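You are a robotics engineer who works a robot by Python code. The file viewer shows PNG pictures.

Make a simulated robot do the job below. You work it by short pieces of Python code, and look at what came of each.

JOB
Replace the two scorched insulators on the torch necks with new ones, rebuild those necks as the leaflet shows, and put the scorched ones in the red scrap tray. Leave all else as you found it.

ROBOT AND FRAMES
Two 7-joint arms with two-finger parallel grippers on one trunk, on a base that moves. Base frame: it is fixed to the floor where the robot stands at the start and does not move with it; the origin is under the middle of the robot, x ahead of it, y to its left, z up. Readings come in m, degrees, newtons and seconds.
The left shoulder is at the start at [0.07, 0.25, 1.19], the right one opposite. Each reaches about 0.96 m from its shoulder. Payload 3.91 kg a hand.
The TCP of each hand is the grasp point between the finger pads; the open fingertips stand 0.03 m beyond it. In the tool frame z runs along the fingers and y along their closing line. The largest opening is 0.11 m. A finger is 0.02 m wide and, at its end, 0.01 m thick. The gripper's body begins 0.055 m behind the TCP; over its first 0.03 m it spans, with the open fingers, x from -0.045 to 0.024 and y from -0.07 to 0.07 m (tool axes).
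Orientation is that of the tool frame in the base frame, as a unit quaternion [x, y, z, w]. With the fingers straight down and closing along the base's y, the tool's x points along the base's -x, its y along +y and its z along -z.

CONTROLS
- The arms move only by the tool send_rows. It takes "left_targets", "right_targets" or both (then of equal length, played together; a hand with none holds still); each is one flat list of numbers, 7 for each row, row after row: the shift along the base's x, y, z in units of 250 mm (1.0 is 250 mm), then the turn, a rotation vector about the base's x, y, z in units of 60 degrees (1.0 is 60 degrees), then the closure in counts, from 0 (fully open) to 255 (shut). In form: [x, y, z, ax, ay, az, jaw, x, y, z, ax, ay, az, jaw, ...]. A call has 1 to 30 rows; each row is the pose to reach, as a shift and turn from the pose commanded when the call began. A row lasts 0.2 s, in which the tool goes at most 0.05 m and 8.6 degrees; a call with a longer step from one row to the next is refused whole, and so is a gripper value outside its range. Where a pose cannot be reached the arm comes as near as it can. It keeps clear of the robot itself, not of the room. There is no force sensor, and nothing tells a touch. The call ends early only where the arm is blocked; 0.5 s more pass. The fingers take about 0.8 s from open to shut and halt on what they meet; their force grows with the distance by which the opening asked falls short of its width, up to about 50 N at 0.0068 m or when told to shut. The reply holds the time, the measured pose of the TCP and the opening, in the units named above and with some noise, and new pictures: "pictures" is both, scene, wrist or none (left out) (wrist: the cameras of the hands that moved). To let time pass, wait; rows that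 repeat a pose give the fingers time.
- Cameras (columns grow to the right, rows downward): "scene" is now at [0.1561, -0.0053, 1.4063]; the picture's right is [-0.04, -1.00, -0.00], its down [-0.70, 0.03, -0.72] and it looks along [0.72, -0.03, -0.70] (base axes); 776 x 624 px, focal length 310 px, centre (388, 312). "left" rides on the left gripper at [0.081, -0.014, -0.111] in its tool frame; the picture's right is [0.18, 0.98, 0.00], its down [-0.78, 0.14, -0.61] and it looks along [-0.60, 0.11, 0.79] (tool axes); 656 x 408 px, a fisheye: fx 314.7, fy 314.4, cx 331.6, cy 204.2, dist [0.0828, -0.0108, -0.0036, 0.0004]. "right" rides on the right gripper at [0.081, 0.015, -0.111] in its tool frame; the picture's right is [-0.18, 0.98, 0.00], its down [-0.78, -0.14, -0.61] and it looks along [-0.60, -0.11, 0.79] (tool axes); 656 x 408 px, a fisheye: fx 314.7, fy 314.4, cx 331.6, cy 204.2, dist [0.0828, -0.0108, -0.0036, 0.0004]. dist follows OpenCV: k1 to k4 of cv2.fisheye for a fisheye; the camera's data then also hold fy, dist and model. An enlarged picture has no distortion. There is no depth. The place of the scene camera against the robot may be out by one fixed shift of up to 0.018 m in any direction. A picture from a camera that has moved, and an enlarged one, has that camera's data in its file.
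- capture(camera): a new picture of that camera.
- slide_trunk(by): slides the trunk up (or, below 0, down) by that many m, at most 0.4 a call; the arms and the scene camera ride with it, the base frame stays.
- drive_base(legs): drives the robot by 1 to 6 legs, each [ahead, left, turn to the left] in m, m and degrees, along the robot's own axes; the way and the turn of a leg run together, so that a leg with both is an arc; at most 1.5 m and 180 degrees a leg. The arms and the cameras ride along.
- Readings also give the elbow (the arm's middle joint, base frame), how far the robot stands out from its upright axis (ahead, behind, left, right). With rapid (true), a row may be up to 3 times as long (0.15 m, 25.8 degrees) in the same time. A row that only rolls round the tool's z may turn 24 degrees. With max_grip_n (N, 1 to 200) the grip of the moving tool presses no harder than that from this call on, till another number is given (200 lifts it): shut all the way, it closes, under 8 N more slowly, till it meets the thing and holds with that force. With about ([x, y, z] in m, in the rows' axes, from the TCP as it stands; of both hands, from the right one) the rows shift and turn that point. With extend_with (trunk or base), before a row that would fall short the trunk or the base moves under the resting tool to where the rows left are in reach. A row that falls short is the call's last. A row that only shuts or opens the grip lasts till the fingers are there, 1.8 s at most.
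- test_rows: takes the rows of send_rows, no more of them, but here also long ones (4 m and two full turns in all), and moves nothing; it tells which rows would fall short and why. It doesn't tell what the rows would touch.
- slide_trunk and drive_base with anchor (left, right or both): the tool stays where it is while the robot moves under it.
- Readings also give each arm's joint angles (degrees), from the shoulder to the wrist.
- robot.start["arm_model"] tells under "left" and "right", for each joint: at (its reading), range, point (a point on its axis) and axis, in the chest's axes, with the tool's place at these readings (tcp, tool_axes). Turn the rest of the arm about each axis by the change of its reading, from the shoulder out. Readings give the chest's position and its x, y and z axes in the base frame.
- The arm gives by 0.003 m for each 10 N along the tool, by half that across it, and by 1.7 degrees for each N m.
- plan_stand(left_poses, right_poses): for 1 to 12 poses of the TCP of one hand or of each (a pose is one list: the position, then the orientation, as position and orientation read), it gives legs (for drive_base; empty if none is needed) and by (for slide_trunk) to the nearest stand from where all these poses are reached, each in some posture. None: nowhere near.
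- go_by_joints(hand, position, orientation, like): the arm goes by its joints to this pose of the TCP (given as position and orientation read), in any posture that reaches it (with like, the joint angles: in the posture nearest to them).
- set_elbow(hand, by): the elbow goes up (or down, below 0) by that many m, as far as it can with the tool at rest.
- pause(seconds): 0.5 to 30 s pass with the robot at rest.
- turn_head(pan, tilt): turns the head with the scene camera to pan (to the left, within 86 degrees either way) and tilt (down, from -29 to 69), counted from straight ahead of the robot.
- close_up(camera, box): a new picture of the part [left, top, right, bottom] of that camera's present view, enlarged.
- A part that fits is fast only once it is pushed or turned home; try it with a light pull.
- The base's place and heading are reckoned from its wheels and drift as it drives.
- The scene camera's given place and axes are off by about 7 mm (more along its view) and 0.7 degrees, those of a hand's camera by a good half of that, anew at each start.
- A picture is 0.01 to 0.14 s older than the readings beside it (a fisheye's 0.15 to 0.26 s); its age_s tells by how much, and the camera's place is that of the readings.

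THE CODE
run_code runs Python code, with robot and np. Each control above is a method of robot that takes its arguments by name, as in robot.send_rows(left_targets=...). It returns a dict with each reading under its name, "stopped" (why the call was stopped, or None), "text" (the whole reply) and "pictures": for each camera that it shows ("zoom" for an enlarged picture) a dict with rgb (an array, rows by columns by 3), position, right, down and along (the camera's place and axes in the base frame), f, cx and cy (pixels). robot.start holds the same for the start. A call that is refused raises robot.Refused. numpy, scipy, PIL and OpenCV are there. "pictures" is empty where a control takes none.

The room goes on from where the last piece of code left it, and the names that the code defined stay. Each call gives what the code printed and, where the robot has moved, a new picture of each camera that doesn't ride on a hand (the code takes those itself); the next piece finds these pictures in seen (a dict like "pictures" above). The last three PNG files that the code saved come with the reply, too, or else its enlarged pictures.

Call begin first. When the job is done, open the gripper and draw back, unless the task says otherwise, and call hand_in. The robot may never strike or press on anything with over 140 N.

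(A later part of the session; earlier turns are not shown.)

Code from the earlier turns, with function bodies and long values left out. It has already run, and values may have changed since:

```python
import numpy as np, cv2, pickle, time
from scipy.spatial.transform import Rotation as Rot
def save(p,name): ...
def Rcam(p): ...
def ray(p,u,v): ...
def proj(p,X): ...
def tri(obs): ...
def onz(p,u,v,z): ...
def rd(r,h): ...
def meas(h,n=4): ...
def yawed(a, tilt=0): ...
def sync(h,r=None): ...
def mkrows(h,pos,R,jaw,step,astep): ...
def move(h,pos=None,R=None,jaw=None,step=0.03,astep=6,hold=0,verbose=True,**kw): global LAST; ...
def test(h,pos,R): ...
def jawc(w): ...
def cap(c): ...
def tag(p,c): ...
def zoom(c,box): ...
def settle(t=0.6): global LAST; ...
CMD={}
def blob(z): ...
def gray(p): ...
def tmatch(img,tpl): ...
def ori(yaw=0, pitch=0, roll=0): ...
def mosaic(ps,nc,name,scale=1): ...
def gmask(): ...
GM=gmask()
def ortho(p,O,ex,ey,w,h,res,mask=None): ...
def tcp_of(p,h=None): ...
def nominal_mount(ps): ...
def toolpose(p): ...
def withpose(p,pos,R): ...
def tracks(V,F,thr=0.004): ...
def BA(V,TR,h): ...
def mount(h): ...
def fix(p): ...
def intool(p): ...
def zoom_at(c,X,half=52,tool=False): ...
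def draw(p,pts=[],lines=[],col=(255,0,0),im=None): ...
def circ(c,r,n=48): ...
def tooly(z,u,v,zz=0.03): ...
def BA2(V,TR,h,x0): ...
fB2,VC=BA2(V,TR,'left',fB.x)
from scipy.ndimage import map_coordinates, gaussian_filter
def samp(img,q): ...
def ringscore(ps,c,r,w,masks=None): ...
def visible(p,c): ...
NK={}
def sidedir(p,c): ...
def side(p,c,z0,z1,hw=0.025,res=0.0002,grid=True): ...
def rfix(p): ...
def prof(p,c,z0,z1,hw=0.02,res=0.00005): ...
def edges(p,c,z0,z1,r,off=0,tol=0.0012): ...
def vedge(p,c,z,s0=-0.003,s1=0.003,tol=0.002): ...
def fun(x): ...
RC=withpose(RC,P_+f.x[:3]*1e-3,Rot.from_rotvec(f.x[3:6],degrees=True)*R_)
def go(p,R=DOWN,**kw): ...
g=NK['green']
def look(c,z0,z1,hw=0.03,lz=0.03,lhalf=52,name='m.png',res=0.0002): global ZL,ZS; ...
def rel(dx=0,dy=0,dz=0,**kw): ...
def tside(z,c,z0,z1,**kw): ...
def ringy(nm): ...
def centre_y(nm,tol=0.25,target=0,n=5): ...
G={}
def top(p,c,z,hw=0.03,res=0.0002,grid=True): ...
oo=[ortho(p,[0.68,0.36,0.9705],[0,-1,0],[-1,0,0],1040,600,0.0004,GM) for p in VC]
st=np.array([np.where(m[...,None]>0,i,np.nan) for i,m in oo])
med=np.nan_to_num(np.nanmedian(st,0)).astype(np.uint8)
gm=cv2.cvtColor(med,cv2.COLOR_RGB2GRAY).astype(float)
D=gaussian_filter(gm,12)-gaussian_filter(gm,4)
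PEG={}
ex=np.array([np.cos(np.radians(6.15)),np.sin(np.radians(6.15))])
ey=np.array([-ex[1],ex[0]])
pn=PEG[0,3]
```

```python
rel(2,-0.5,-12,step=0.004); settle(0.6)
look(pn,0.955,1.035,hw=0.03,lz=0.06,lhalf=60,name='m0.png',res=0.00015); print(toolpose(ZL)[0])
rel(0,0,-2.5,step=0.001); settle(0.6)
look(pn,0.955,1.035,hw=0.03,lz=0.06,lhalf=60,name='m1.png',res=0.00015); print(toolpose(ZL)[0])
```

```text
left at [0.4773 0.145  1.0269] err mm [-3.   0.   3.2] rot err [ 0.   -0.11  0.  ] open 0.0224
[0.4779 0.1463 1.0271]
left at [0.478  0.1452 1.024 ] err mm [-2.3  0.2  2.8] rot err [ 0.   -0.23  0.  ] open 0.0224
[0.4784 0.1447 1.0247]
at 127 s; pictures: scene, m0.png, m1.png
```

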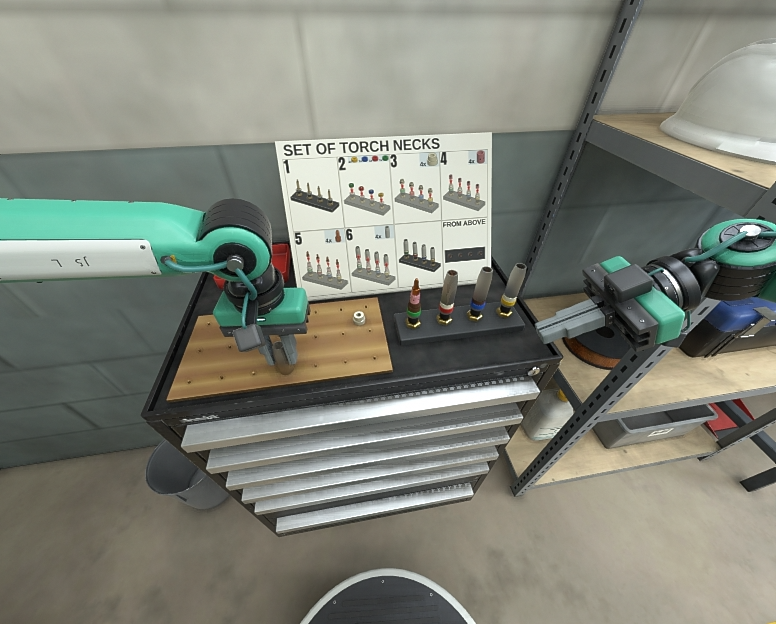

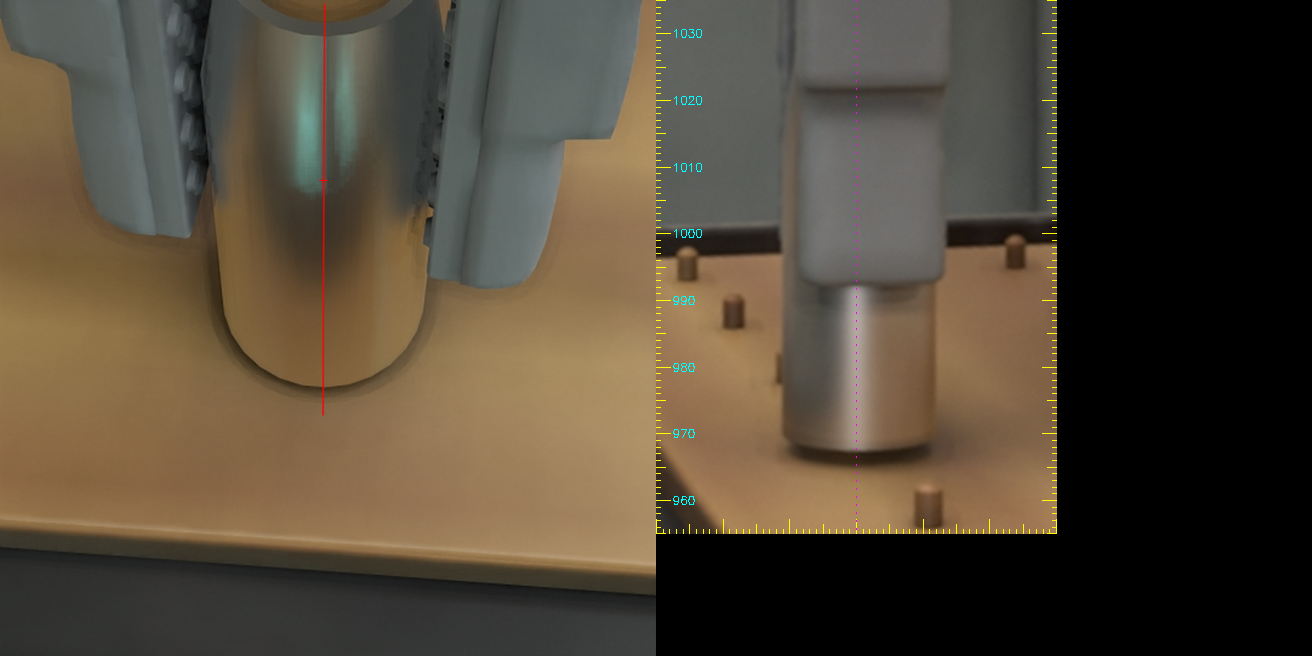

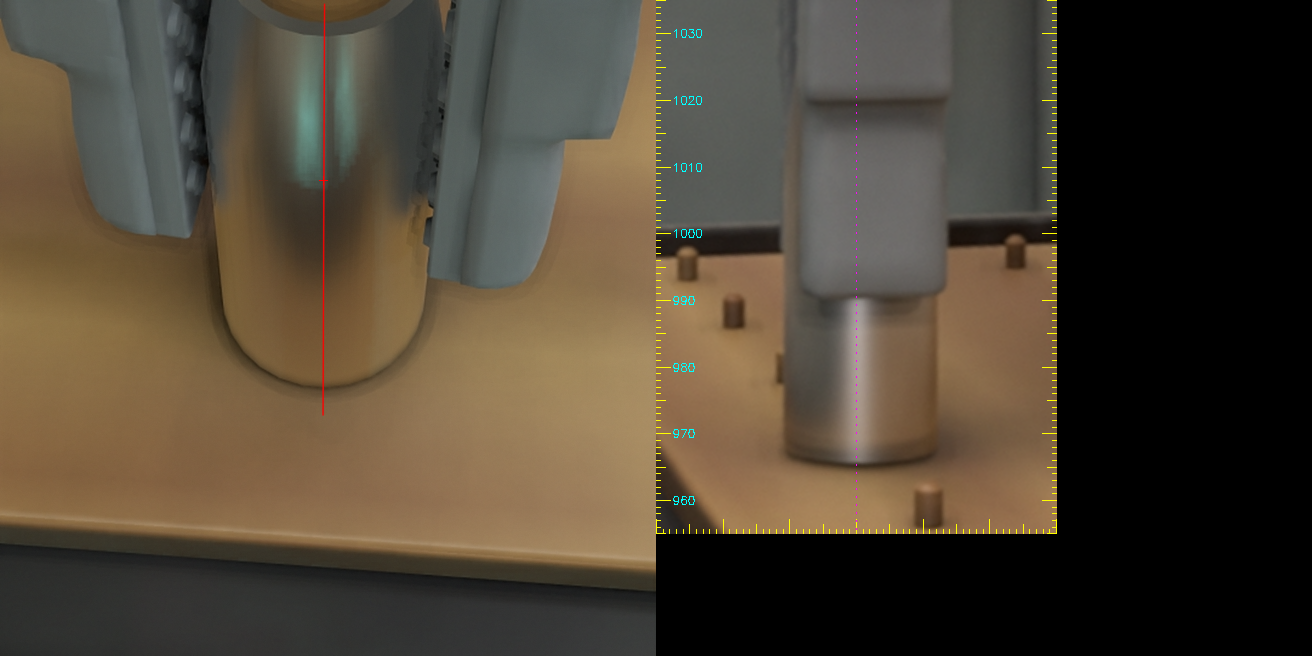

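```python
G['noz_park']=(CMD['left'][0].copy(),toolpose(ZL)[0])
move('left',jaw=jawc(0.036),hold=3); settle(0.5)
rel(0,0,60,step=0.01)
Y6=ori(6.15)
go([0.52,0.05,1.15],Y6,step=0.025,jaw=jawc(0.026)); go([g[0],g[1],1.15],Y6,step=0.025); go([g[0],g[1],1.10],Y6,step=0.008); settle(0.8)
def ringy(nm):
    c=NK[nm]; z=zoom_at('left',[c[0],c[1],1.02],half=52); p=fix(z); t,R=toolpose(z)
    ed=edges(p,c,1.009,1.017,0.01235,tol=0.0025); e=sidedir(p,c)
    X=np.array([c[0],c[1],1.013])+e*ed.mean()
    return R.inv().apply(X-t)[1]*1000,np.diff(ed)[0]*1000,z
centre_y('green')
look(g,1.0,1.10,hw=0.03,lz=0.04,lhalf=52,name='m0.png',res=0.00016); print(toolpose(ZL)[0])
```

```text
left at [0.4777 0.1448 1.0228] err mm [-2.6 -0.2  1.6] rot err [ 0.   -0.11  0.  ] open 0.0361
left at [0.4777 0.1454 1.0829] err mm [-2.6  0.4  1.7] rot err [ 0.   -0.23  0.  ] open 0.0361
left at [0.5202 0.0517 1.1496] err mm [-1.3  2.2  1.9] rot err [-0.11 -0.01 -0.19] open 0.0258
left at [ 0.5619 -0.0751  1.1502] err mm [-0.9  0.3  2.5] rot err [-0.11 -0.01 -0.19] open 0.0258
left at [ 0.5624 -0.0738  1.0985] err mm [-0.4  1.6  0.8] rot err [-0.11 -0.01 -0.19] open 0.0258
dy 0.4 w 24.95 [ 0.562  -0.0748  1.0993]
dy 0.04 w 25.0 [ 0.5621 -0.0748  1.0998]
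[ 0.5621 -0.0748  1.0998]
at 137 s; pictures: scene, m0.png
```

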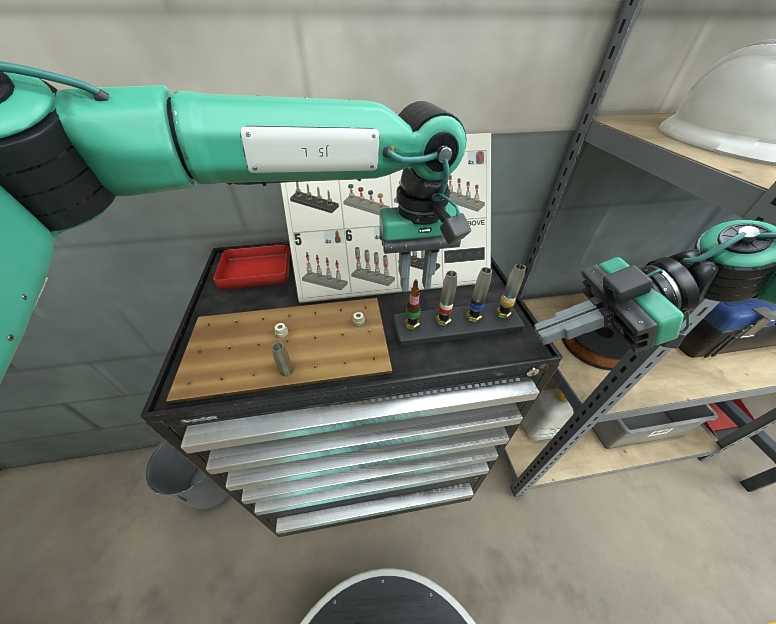

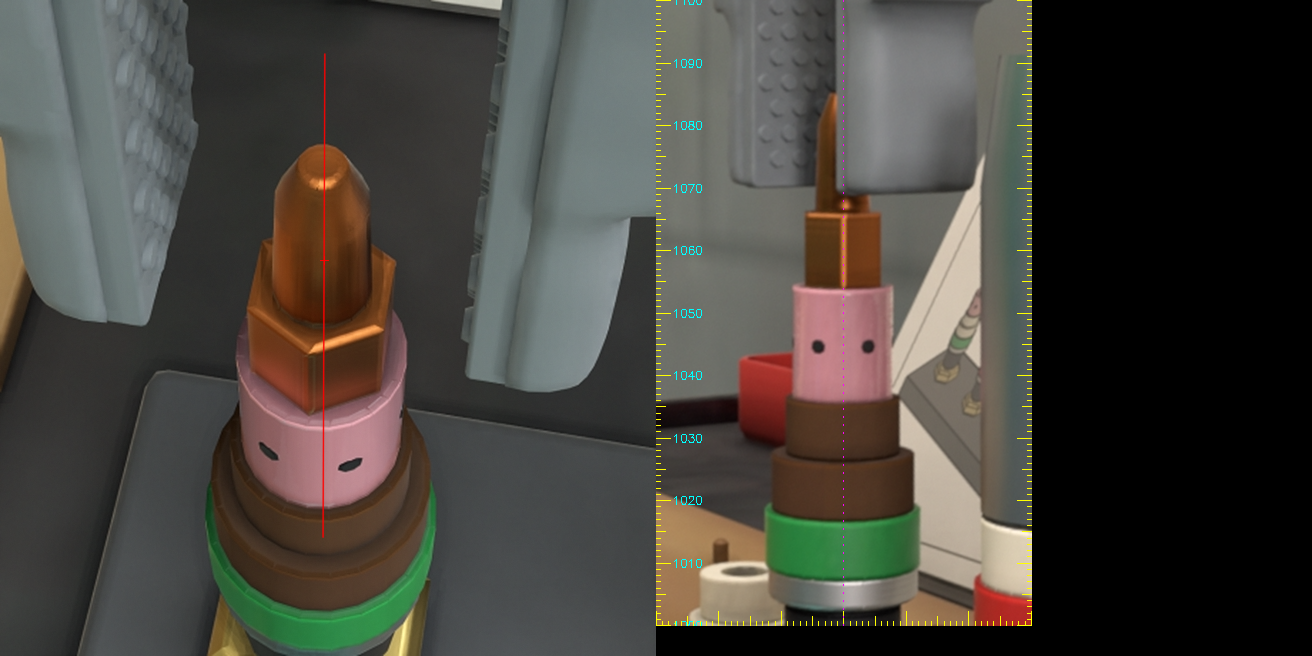

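```python
rel(-0.8,0,-12.5,step=0.004); settle(0.6); centre_y('green',tol=0.3)
look(g,1.0,1.10,hw=0.03,lz=0.04,lhalf=52,name='m0.png',res=0.00016); print(toolpose(ZL)[0])
```

```text
left at [ 0.561  -0.0726  1.0871] err mm [-1.   2.4  1.9] rot err [-0.11 -0.01 -0.19] open 0.0258
dy -0.89 w 24.7 [ 0.5615 -0.0733  1.087 ]
dy -0.86 w 24.75 [ 0.5615 -0.0733  1.087 ]
dy 0.62 w 24.75 [ 0.5604 -0.0757  1.0876]
dy 0.65 w 24.8 [ 0.5604 -0.0757  1.0876]
dy 0.65 w 24.8 [ 0.5604 -0.0757  1.0876]
[ 0.5603 -0.0738  1.086 ]
at 144 s; pictures: scene, m0.png
```

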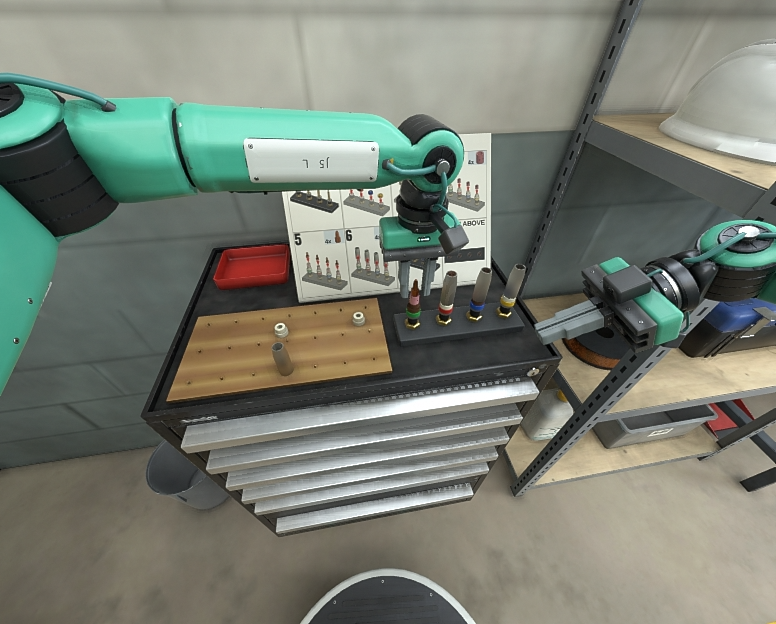

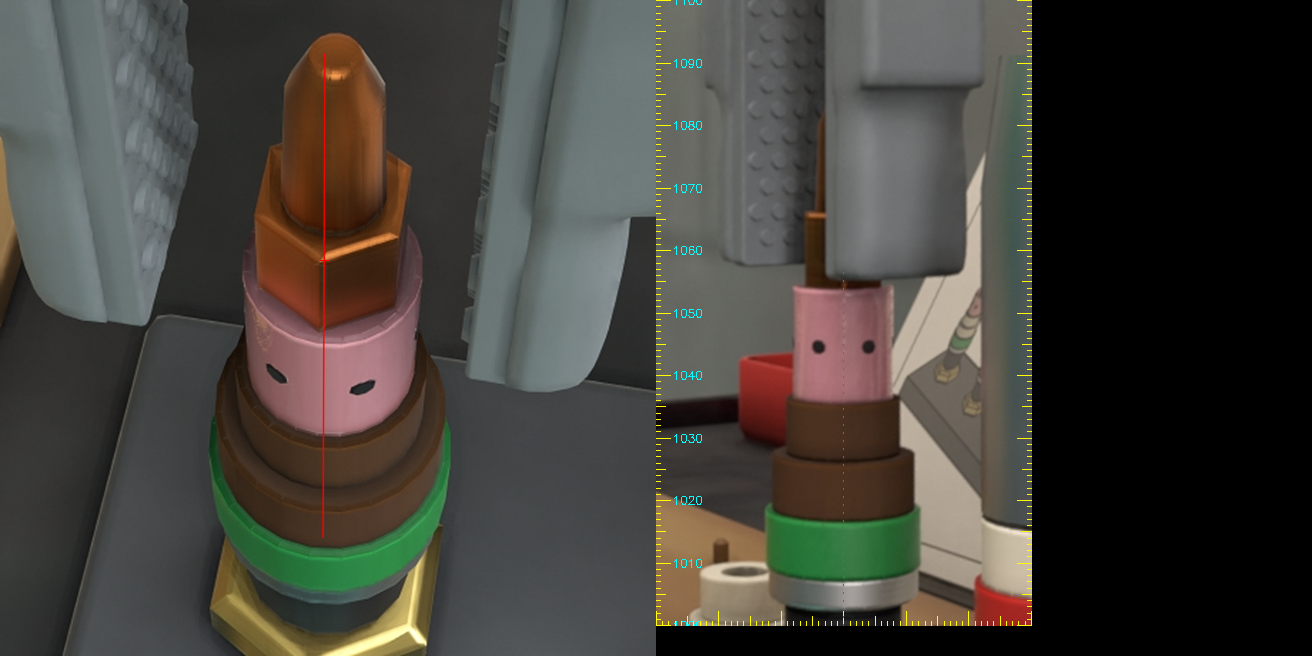

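```python
def sidegray(c,z0,z1,hw=0.03,res=0.0001):
    d=np.linalg.norm(np.array(c[:2])-RC['position'][:2]); half=max(52,(z1-z0)/2/d*315*1.25)
    z=zoom_at('right',[c[0],c[1],(z0+z1)/2],half=half)
    return cv2.cvtColor(side(rfix(z),c,z0,z1,hw,res,grid=False),cv2.COLOR_RGB2GRAY).astype(np.float32)
I0=sidegray(g,1.0,1.10); tf=I0[20:260,240:500]; tr=I0[760:990,160:440]
def state():
    I=sidegray(g,1.0,1.10); a=tmatch(I,tf); b=tmatch(I,tr); dy,w,z=ringy('green')
    s=((a[0]-240)-(b[0]-160))*0.1; dz=-((a[1]-20)-(b[1]-760))*0.1
    return np.array([(s+0.394*(-dy))/0.919,-dy,dz]),((b[0]-160)*0.1,(b[1]-760)*0.1)
B=CMD['left'][0]+[0,0,0.002]
print(state())
for d in [(0,0,0),(0,0,0),(0,0,0),(0,-.4,0),(0,-.8,0),(0.4,-.8,0),(0.8,-.8,0),(0.8,-.4,0),(0,0,0)]:
    move('left',B+np.array(d)*1e-3+[0,0,0.003],verbose=False); move('left',B+np.array(d)*1e-3,verbose=False,hold=1); settle(0.5)
    s,b=state(); print(d,np.round(s,2),'res',np.round(s-d,2),np.round(b,2),LAST['chest position'])
save(I0.astype(np.uint8)[::4,::4],'m.png')
```

```text
(array([0.2777, 0.6522, 0.0011]), (np.float64(0.0005451843142509461), np.float64(-4.054987512063235e-05)))
(0, 0, 0) [-0.31  1.5   2.01] res [-0.31  1.5   2.01] [-0.    0.01] [0.0041, -0.0022, 1.1908]
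(0, 0, 0) [ 0.13 -0.42  1.61] res [ 0.13 -0.42  1.61] [-0. -0.] [0.0041, -0.0022, 1.1908]
(0, 0, 0) [ 0.05 -0.39  1.39] res [ 0.05 -0.39  1.39] [ 0.05 -0.01] [0.0041, -0.0022, 1.1908]
(0, -0.4, 0) [-0.45 -0.46  1.48] res [-0.45 -0.06  1.48] [ 0.02 -0.  ] [0.0041, -0.0022, 1.1908]
(0, -0.8, 0) [ 0.51 -0.8   1.7 ] res [0.51 0.   1.7 ] [0.01 0.  ] [0.0041, -0.0022, 1.1908]
(0.4, -0.8, 0) [ 0.85 -1.13  1.87] res [ 0.45 -0.33  1.87] [ 0.05 -0.02] [0.0041, -0.0022, 1.1908]
(0.8, -0.8, 0) [ 0.66 -0.72  1.98] res [-0.14  0.08  1.98] [ 0.04 -0.02] [0.0041, -0.0022, 1.1908]
(0.8, -0.4, 0) [1.1  0.04 1.43] res [0.3  0.44 1.43] [ 0.05 -0.04] [0.0041, -0.0022, 1.1908]
(0, 0, 0) [-0.99  0.44  1.46] res [-0.99  0.44  1.46] [ 0.02 -0.  ] [0.0041, -0.0022, 1.1908]
at 158 s; pictures: scene, m.png
```

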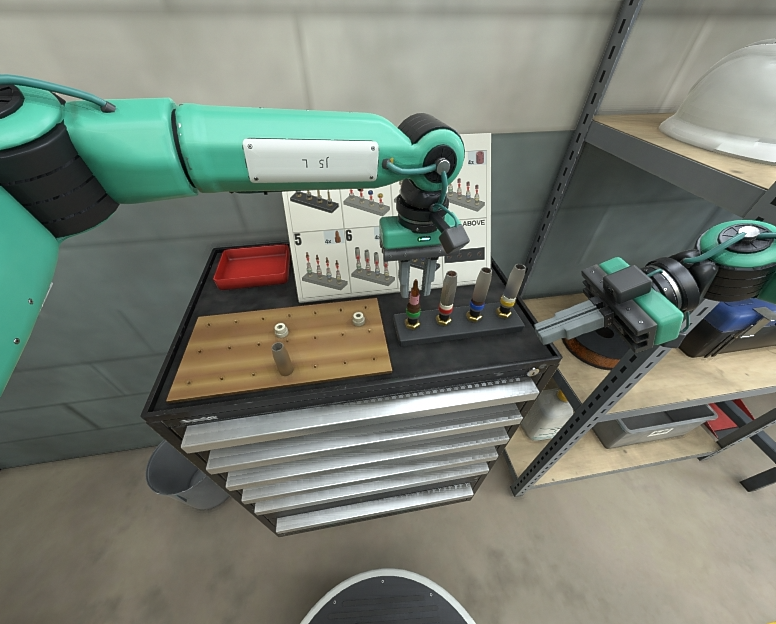

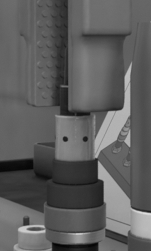

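```python
def nudge(dx=0,dy=0,dz=0,up=2.5):
    t=CMD['left'][0]+np.array([dx,dy,dz])*1e-3
    if np.linalg.norm([dx,dy,dz])<1.3: move('left',t+[0,0,up*1e-3],verbose=False)
    move('left',t,verbose=False,hold=1); settle(0.5)
def centre_y(nm,tol=0.35,n=6):
    for i in range(n):
        dy,w,z=ringy(nm); print('dy',round(dy,2),'w',round(w,2),toolpose(z)[0])
        if abs(dy)<tol: break
        nudge(0,float(np.clip(dy,-2,2))*0.7,0)
nudge(0.7,-0.2,-0.3); centre_y('green')
move('left',jaw=255,hold=4,max_grip_n=25); settle(0.8)
look(g,1.0,1.10,hw=0.03,lz=0.04,lhalf=52,name='m0.png',res=0.00016); G['g_tip']=(CMD['left'][0].copy(),toolpose(ZL)[0]); print(G['g_tip'])
rel(0,0,4,step=0.001); settle(0.8)
look(g,1.0,1.10,hw=0.03,lz=0.04,lhalf=52,name='m1.png',res=0.00016)
```

```text
dy -0.13 w 25.1 [ 0.5599 -0.0745  1.0893]
left at [ 0.5603 -0.0751  1.0883] err mm [-2.4 -0.   1.4] rot err [-0.01  0.23  0.27] open 0.0129
(array([ 0.5627, -0.0751,  1.0869]), array([ 0.5596, -0.075 ,  1.0883]))
left at [ 0.5604 -0.0752  1.0884] err mm [-2.3 -0.1 -2.5] rot err [0.21 0.36 0.27] open 0.0129
at 164 s; pictures: scene, m0.png, m1.png
```

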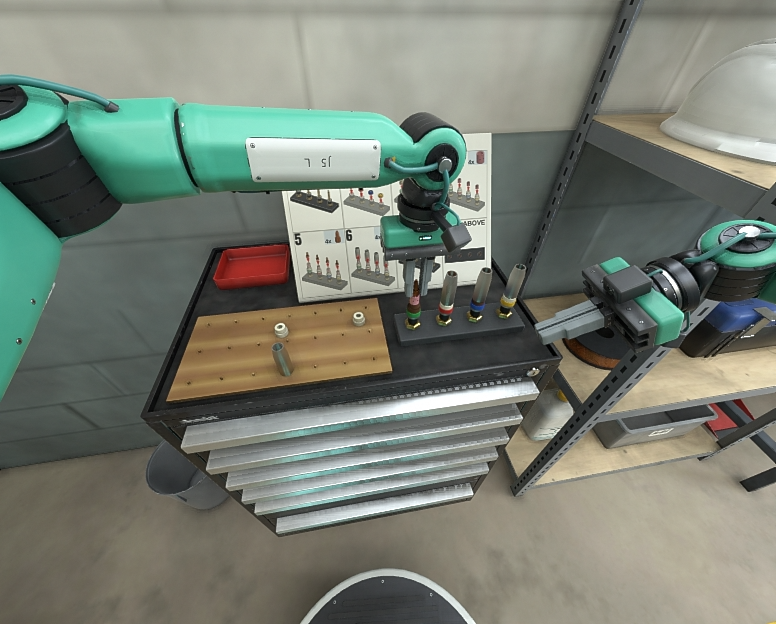

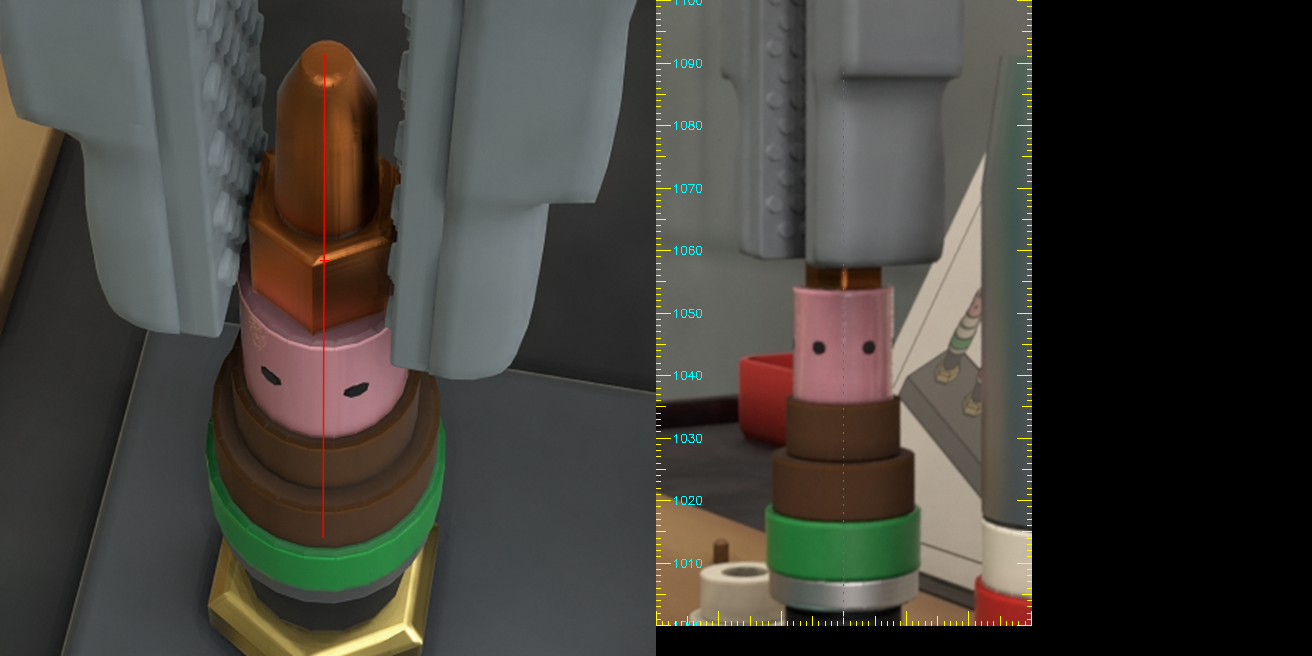

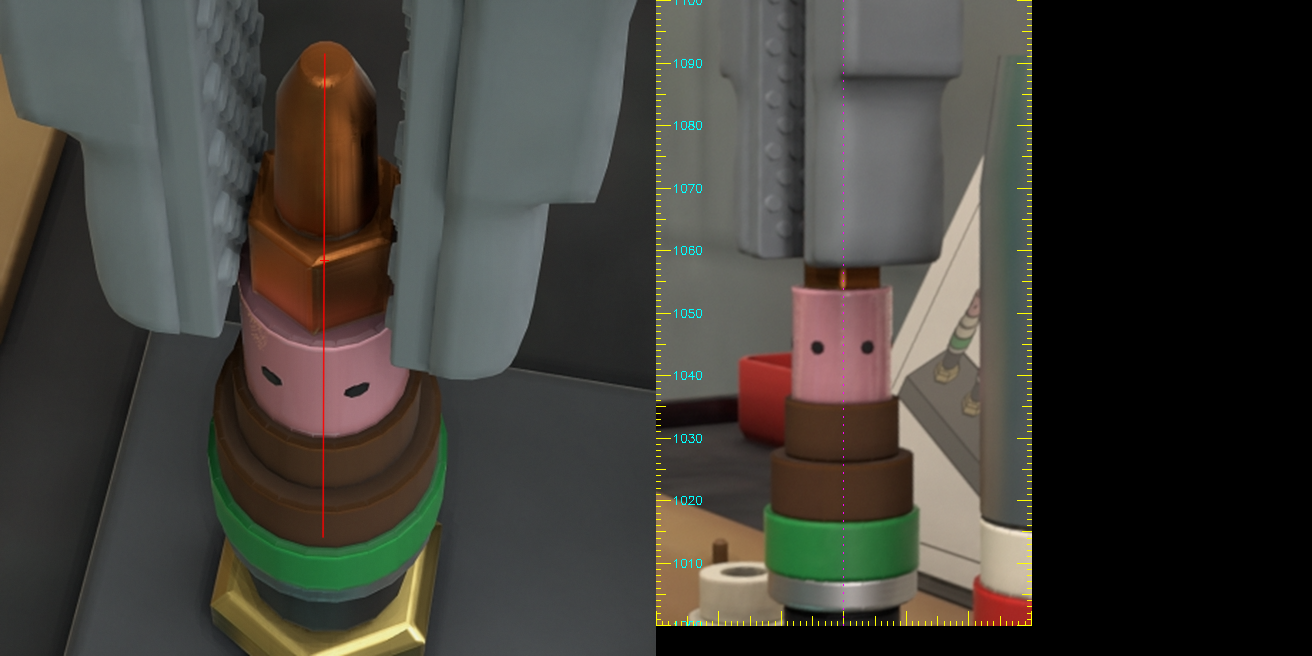

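```python
rel(0,0,2,step=0.001); settle(0.8)
look(g,1.0,1.10,hw=0.03,lz=0.04,lhalf=52,name='m1.png',res=0.00016)
```

```text
left at [ 0.5592 -0.0749  1.091 ] err mm [-3.5  0.2 -1.9] rot err [0.1  0.24 0.27] open 0.013
at 165 s; pictures: scene, m1.png
```

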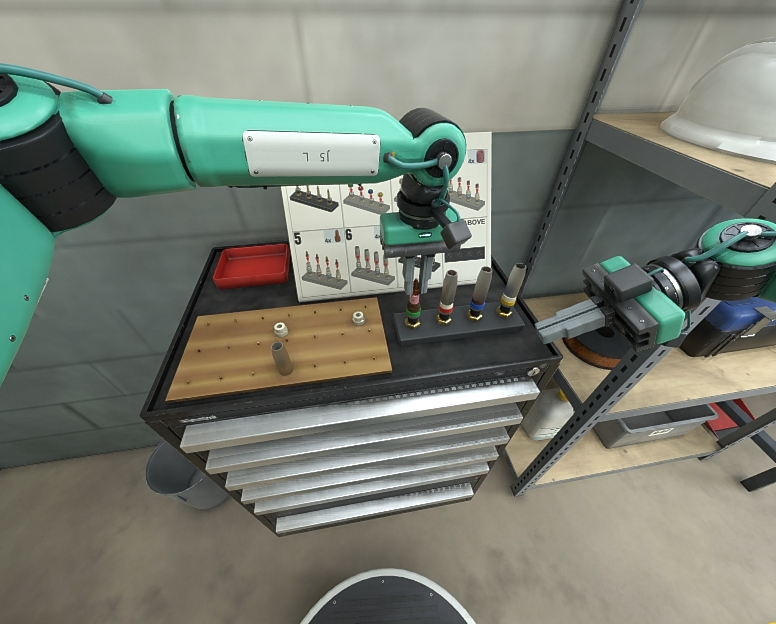

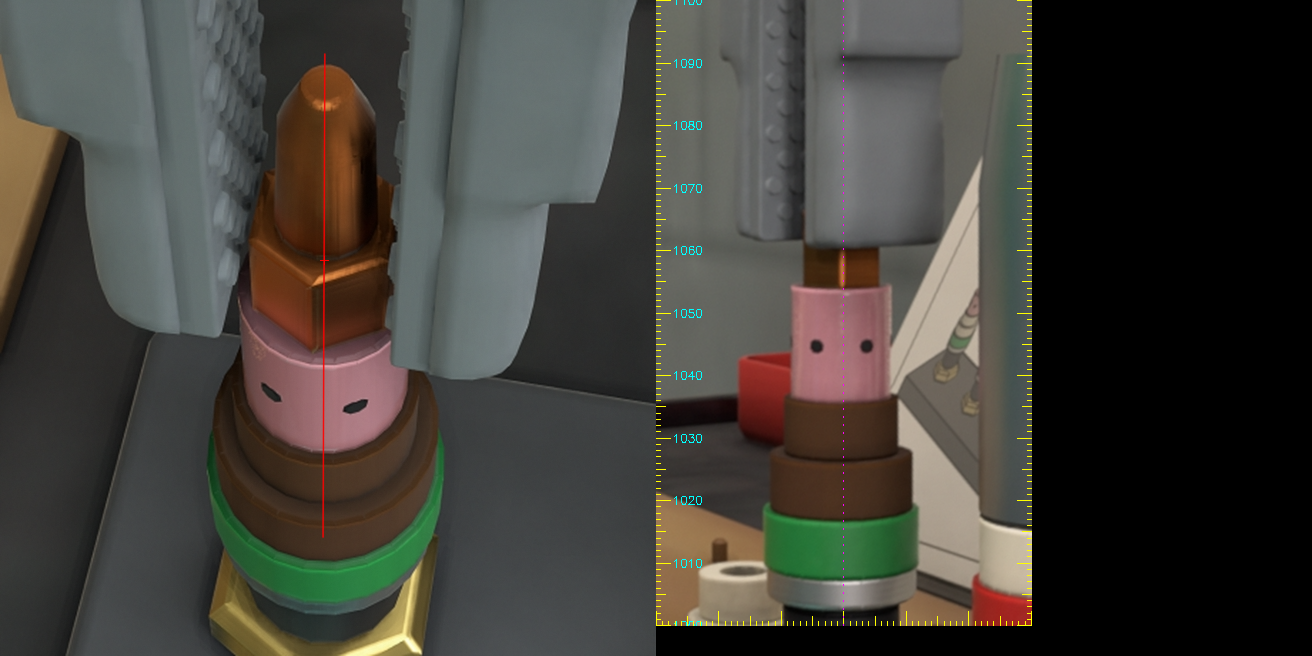

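```python
move('left',CMD['left'][0]-[0,0,0.003],step=0.001)
move('left',jaw=jawc(0.022),hold=3)
move('left',G['g_tip'][0]+[0.001,0,-0.001]); settle(0.5); centre_y('green',tol=0.3)
move('left',jaw=255,hold=4,max_grip_n=30); settle(0.8)
look(g,1.0,1.10,hw=0.03,lz=0.04,lhalf=52,name='m0.png',res=0.00016); G['g_tip']=(CMD['left'][0].copy(),toolpose(ZL)[0]); print(G['g_tip'])
move('left',R=ori(6.15+15),astep=3); settle(0.5)
look(g,1.0,1.10,hw=0.03,lz=0.04,lhalf=52,name='m1.png',res=0.00016)
```

```text
left at [ 0.5592 -0.0749  1.0912] err mm [-3.5  0.2  1.3] rot err [-0.01  0.23  0.27] open 0.0129
left at [ 0.5593 -0.075   1.0912] err mm [-3.4  0.1  1.3] rot err [ 0.13 -0.22  0.16] open 0.0219
left at [ 0.5601 -0.0753  1.0876] err mm [-3.6 -0.2  1.7] rot err [ 0.13 -0.22  0.16] open 0.0219
dy 0.26 w 25.25 [ 0.5602 -0.0752  1.088 ]
left at [ 0.5606 -0.075   1.0876] err mm [-3.1  0.1  1.7] rot err [-0.11 -0.01  0.27] open 0.013
(array([ 0.5637, -0.0751,  1.0859]), array([ 0.5603, -0.0748,  1.0873]))
left at [ 0.5604 -0.0751  1.0887] err mm [-3.3 -0.   2.8] rot err [ 0.13 -0.09  0.17] open 0.0126
at 173 s; pictures: scene, m0.png, m1.png
```

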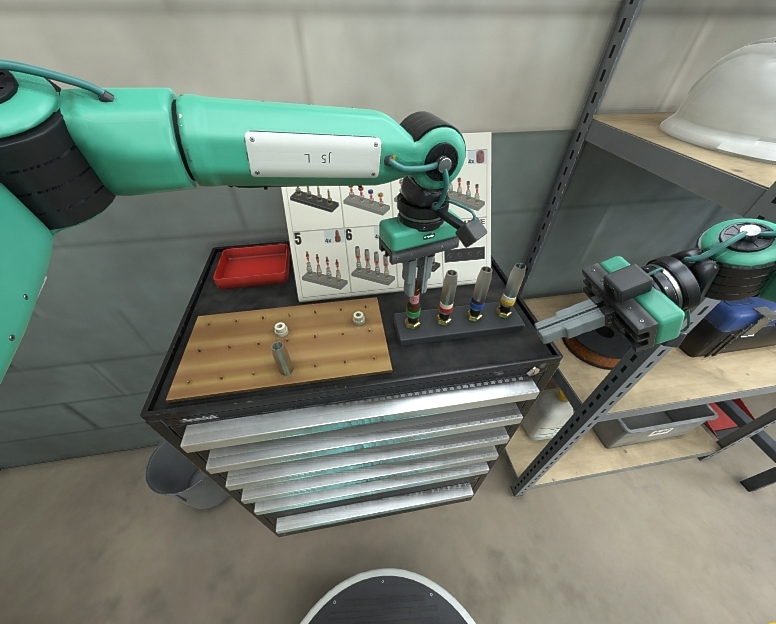

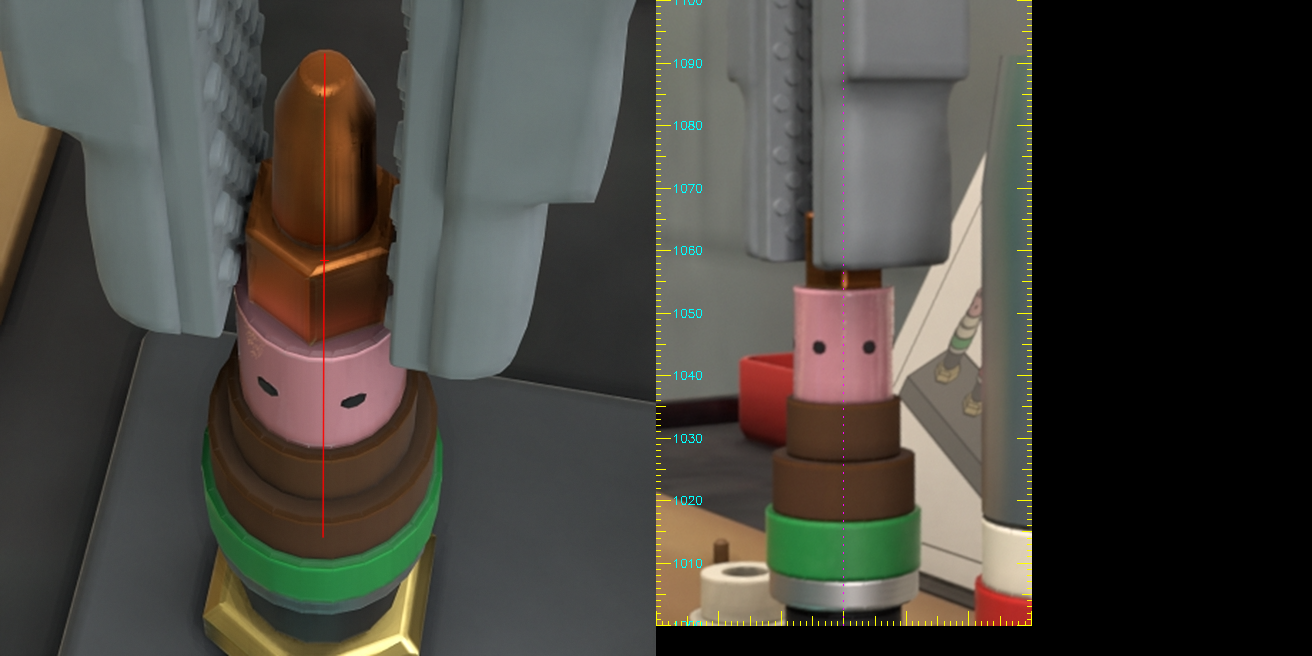

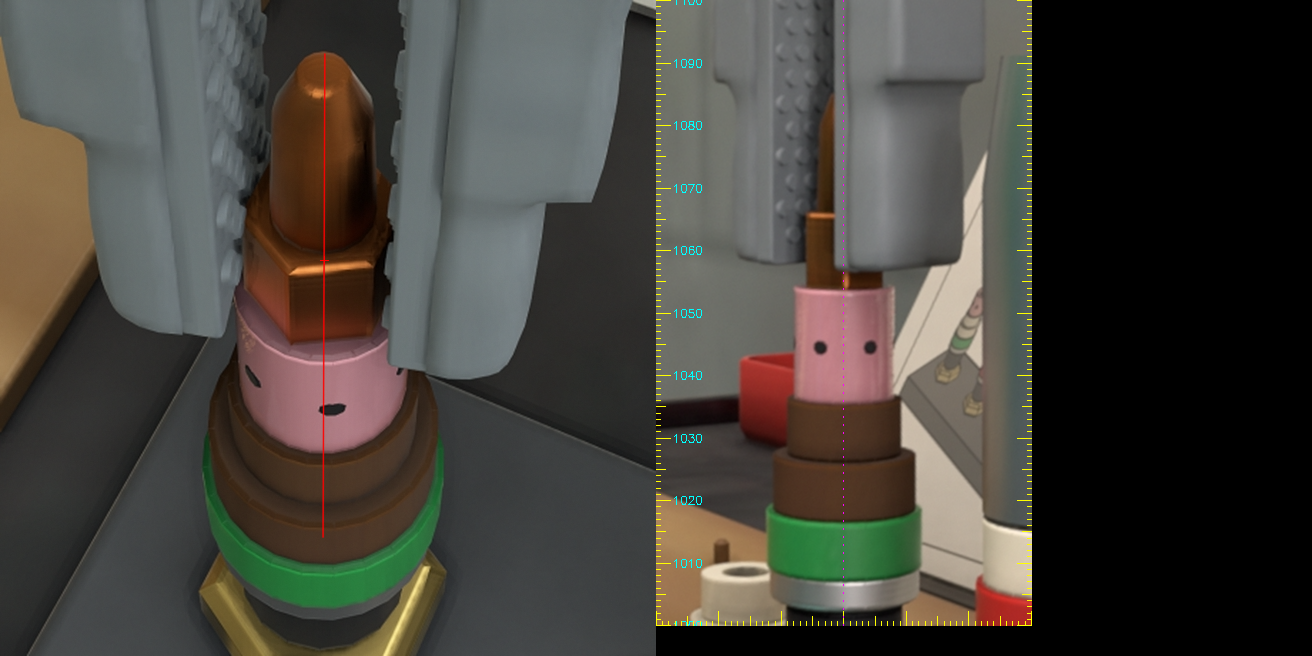

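```python
move('left',jaw=jawc(0.022),hold=3)
move('left',G['g_tip'][0]+[-0.0005,0,-0.0005],Y6,astep=4); settle(0.5); centre_y('green',tol=0.3)
move('left',jaw=255,hold=4,max_grip_n=50); settle(0.8)
look(g,1.0,1.10,hw=0.03,lz=0.04,lhalf=52,name='m0.png',res=0.00016); G['g_tip']=(CMD['left'][0].copy(),toolpose(ZL)[0]); print(G['g_tip'])
I0=sidegray(g,1.0,1.10); tf=I0[20:260,240:500]; tr=I0[760:990,160:440]
def rise():
    I=sidegray(g,1.0,1.10); a=tmatch(I,I0[130:420,260:480]); b=tmatch(I,tr)
    return -(a[1]-130)*0.1,-(b[1]-760)*0.1
for i in range(4):
    rel(0,0,2,step=0.001); settle(0.5); r_=rise(); print('cmd',2*(i+1),'rise finger, ring',r_)
    if r_[0]>1.0: break
look(g,1.0,1.10,hw=0.03,lz=0.04,lhalf=52,name='m1.png',res=0.00016)
```

```text
left at [ 0.5622 -0.075   1.0861] err mm [-1.5  0.1  0.2] rot err [0.11 0.02 0.17] open 0.0224
left at [ 0.5627 -0.0744  1.0879] err mm [-0.5  0.7  2.5] rot err [-0.12  0.11  0.15] open 0.0224
dy 0.32 w 24.9 [ 0.5619 -0.0747  1.0877]
dy 0.67 w 25.25 [ 0.5604 -0.0751  1.087 ]
dy -0.62 w 25.2 [ 0.5618 -0.0748  1.0874]
dy 0.37 w 24.9 [ 0.562  -0.0755  1.0877]
dy 0.51 w 25.0 [ 0.5612 -0.0746  1.0875]
dy -0.52 w 24.85 [ 0.5614 -0.0744  1.0864]
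left at [ 0.5604 -0.0744  1.0867] err mm [-2.8  0.2  1.3] rot err [ 0.01 -0.23  0.16] open 0.0126
(array([ 0.5632, -0.0746,  1.0854]), array([ 0.5602, -0.0744,  1.0865]))
left at [ 0.5604 -0.0744  1.0867] err mm [-2.8  0.2 -0.7] rot err [ 0.01 -0.23  0.16] open 0.0126
cmd 2 rise finger, ring (np.float64(-0.037474441528320315), np.float64(-0.003925522416830063))
left at [ 0.5604 -0.0744  1.0867] err mm [-2.8  0.2 -2.7] rot err [ 0.01 -0.23  0.16] open 0.0126
cmd 4 rise finger, ring (np.float64(0.047226452827453615), np.float64(0.07149487435817718))
left at [ 0.5604 -0.0744  1.0867] err mm [-2.8  0.2 -4.7] rot err [ 0.13 -0.22  0.16] open 0.0126
cmd 6 rise finger, ring (np.float64(0.3105211600661278), np.float64(0.29361464753746985))
left at [ 0.5604 -0.0744  1.0867] err mm [-2.8  0.2 -6.7] rot err [ 0.13 -0.22  0.16] open 0.0126
cmd 8 rise finger, ring (np.float64(0.5014389289543033), np.float64(0.38901696875691416))
at 192 s; pictures: scene, m0.png, m1.png
```

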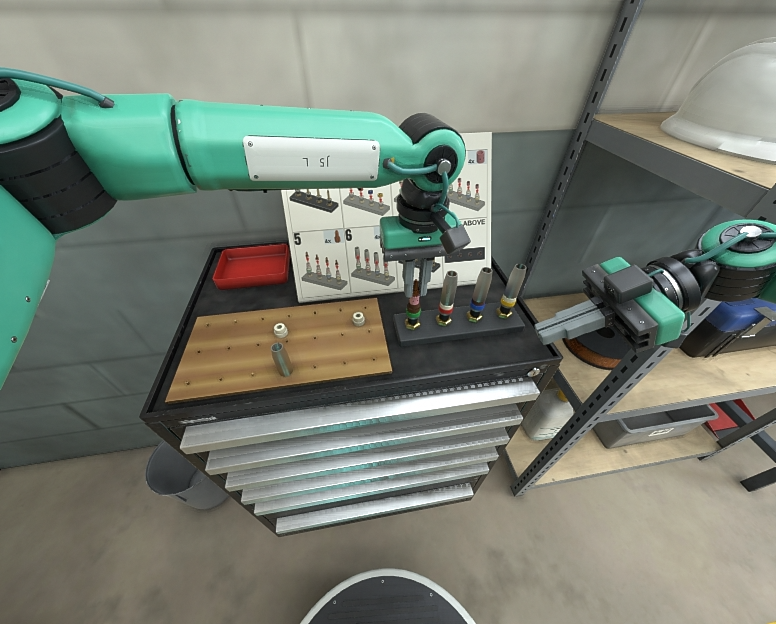

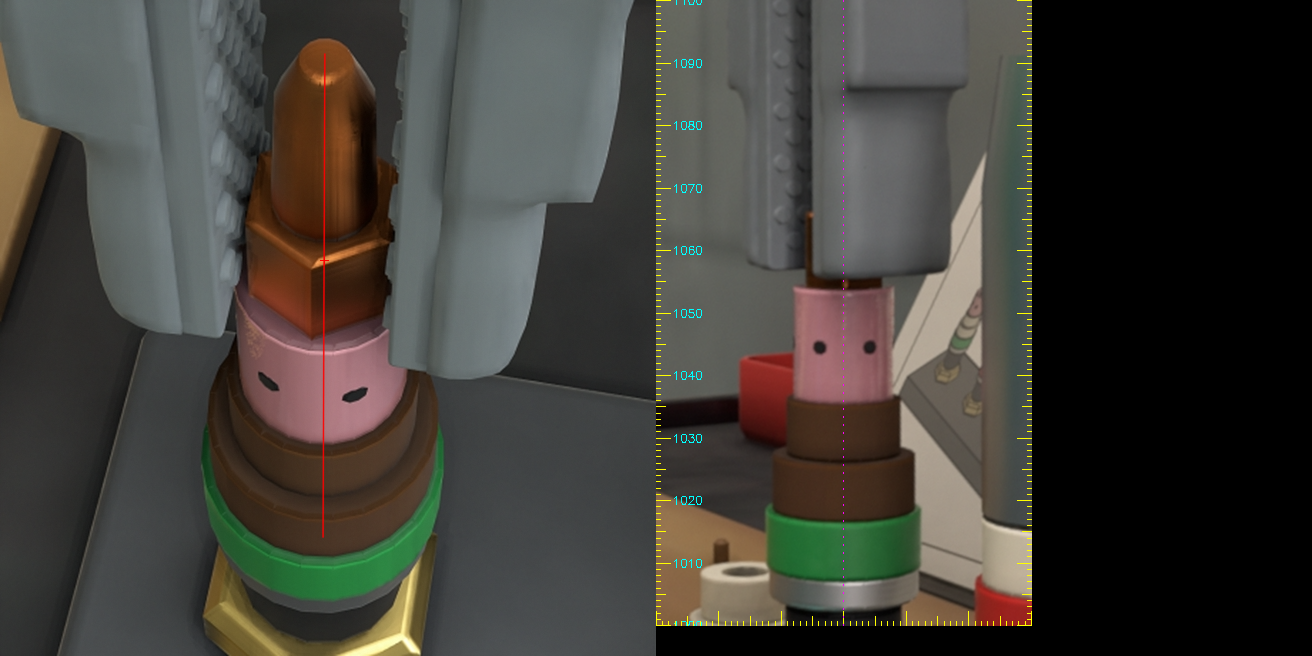

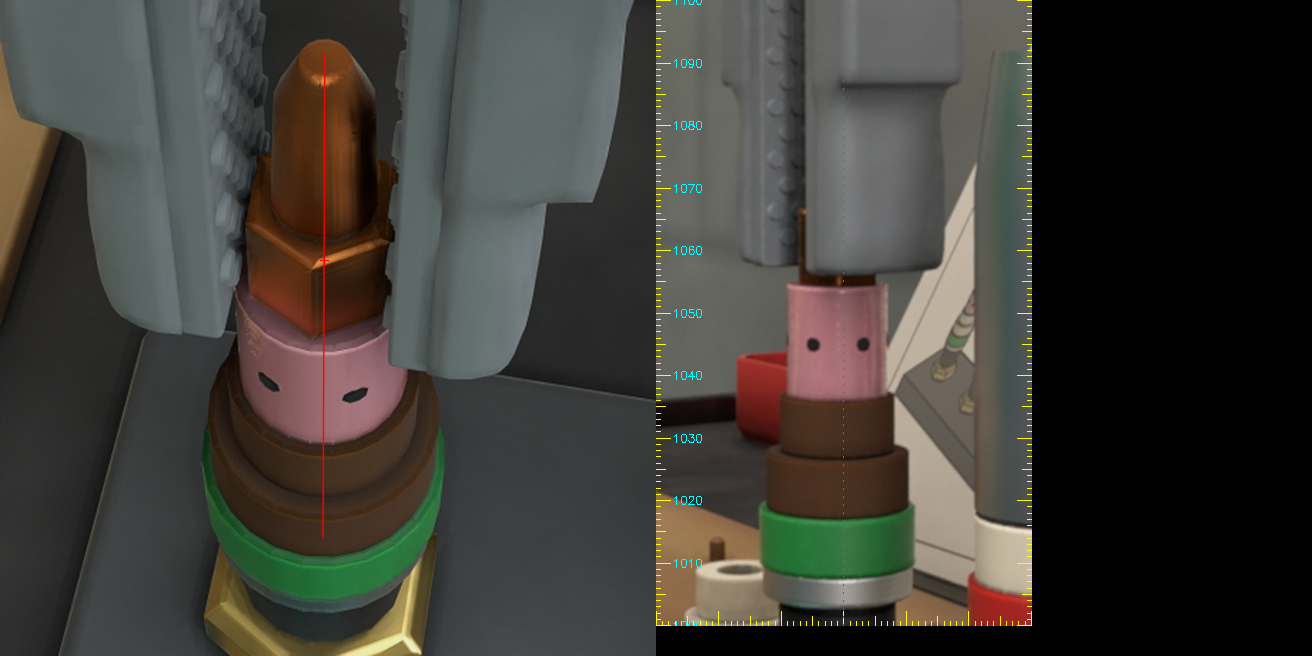

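```python
move('left',G['g_tip'][0],step=0.002,max_grip_n=200); settle(0.5)
move('left',R=ori(6.15+20),astep=3); settle(0.5)
look(g,1.0,1.10,hw=0.03,lz=0.04,lhalf=52,name='m1.png',res=0.00016)
r=robot.close_up(camera='scene',box=[293,225,353,295]); save(r['pictures']['zoom'],'z0.png')
```

```text
left at [ 0.5604 -0.0744  1.0868] err mm [-2.8  0.2  1.4] rot err [ 0.01 -0.23  0.15] open 0.0126
left at [ 0.5604 -0.0744  1.0868] err mm [-2.8  0.2  1.4] rot err [ 0.03 -0.11 -0.13] open 0.0126
at 196 s; pictures: scene, m1.png, z0.png
```

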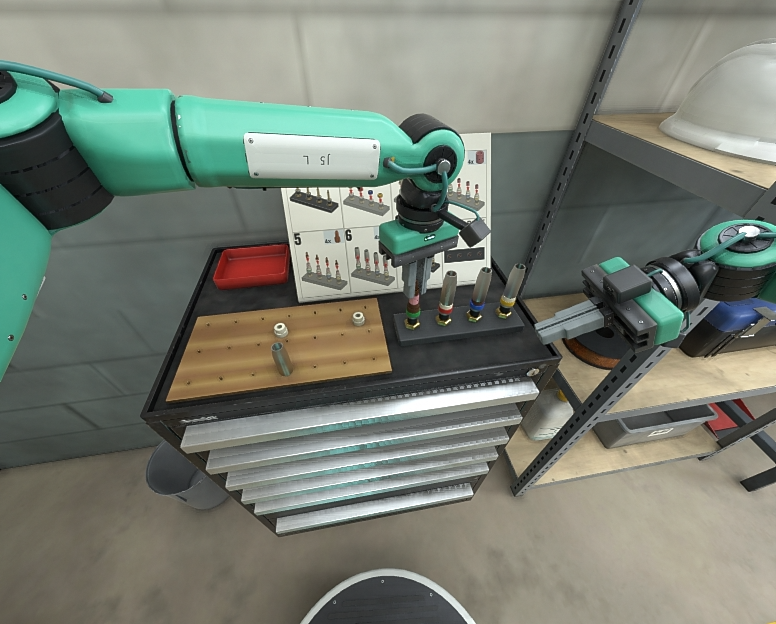

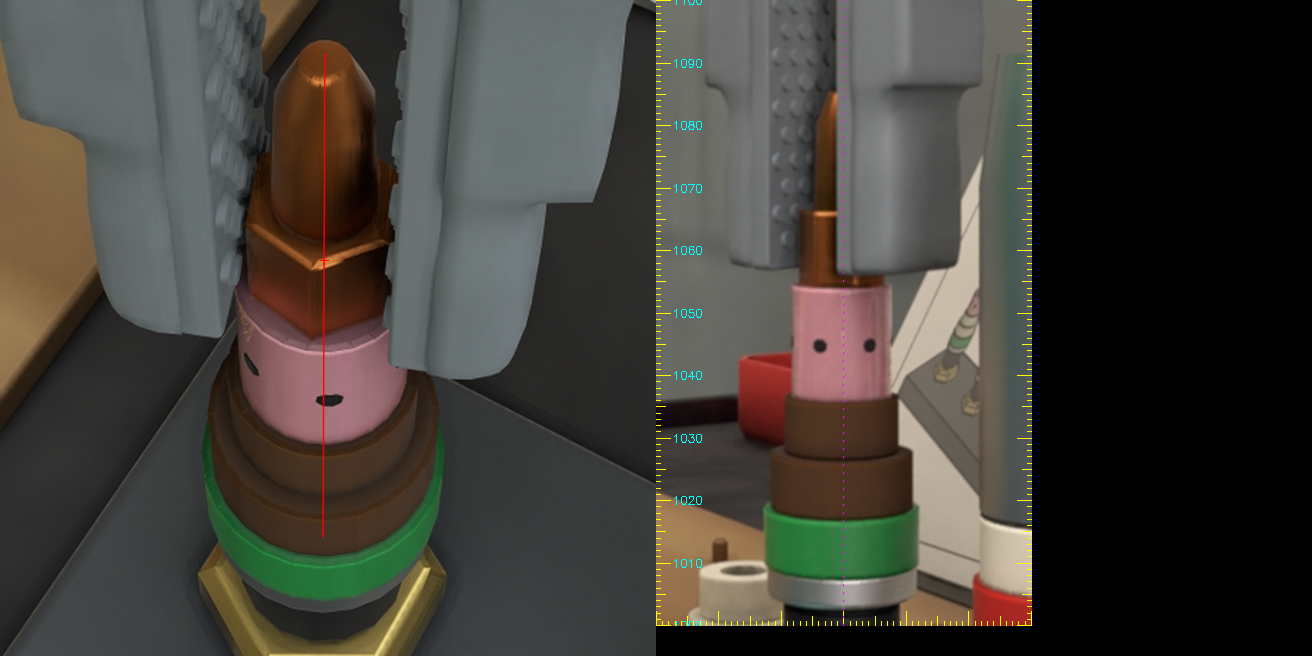

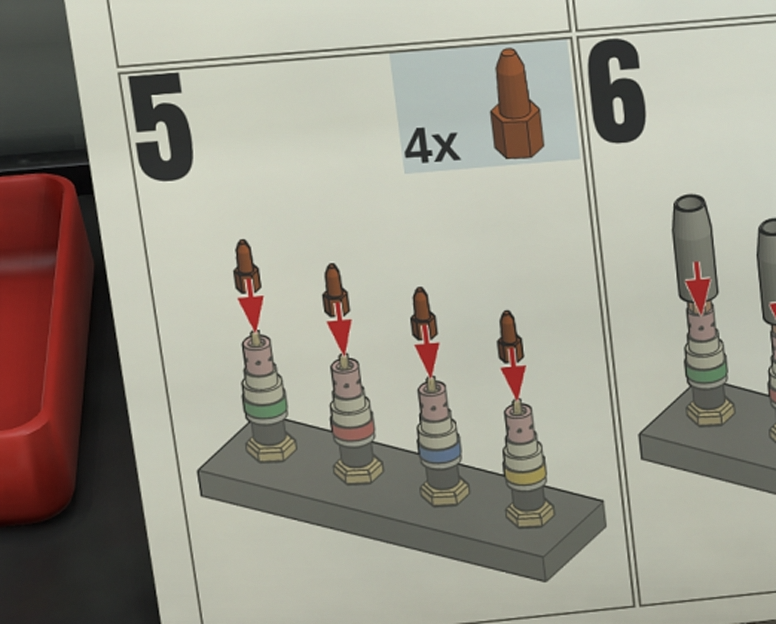

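```python
AX=G['g_tip'][0]+np.array([-0.0006,-0.0005,0]); r0=G['g_tip'][0]-AX
def turn_to(a,dz,a0=6.15,astep=6):
    d=Rot.from_euler('z',a-a0,degrees=True).apply([r0[0],0,0])
    return move('left',AX+d+[0,0,dz*1e-3],ori(a),astep=astep)
def fingerz(c,name=None):
    z=zoom_at('right',[c[0],c[1],1.05],half=56); return side(rfix(z),c,1.01,1.10,hw=0.026,res=0.00016)
ims=[]
for a,dz in [(51,1),(81,1.2),(111,1.4),(141,1.6)]:
    turn_to(a,dz); settle(0.5); ims.append(fingerz(g)); print(LAST['left_joint angles'])
    if LAST['left_position'][2]>1.0895: break
mosaic(ims,4,'m.png'); save(zoom_at('left',[0,0,0.04],tool=True)['rgb'][::-1,::-1],'z0.png')
```

```text
left at [ 0.5604 -0.0743  1.0869] err mm [-2.6  0.3  0.5] rot err [ 0.15 -0.05 -0.07] open 0.0126
[111.4, 6.7, -103.8, 86.2, -68.0, 80.8, -53.7]
left at [ 0.5604 -0.0743  1.0869] err mm [-2.3  0.2  0.3] rot err [ 0.09  0.07 -0.17] open 0.0126
[113.4, 6.1, -106.4, 86.0, -65.5, 78.9, -24.8]
left at [ 0.5604 -0.0742  1.087 ] err mm [-2.   0.3  0.2] rot err [-0.09  0.06 -0.06] open 0.0126
[116.2, 5.2, -110.2, 86.1, -62.0, 75.9, 3.9]
left at [ 0.5603 -0.0743  1.087 ] err mm [-1.9  0.3 -0. ] rot err [0.04 0.11 0.1 ] open 0.0126
[119.3, 4.1, -114.3, 86.3, -57.9, 72.5, 32.0]
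at 203 s; pictures: scene, m.png, z0.png
```

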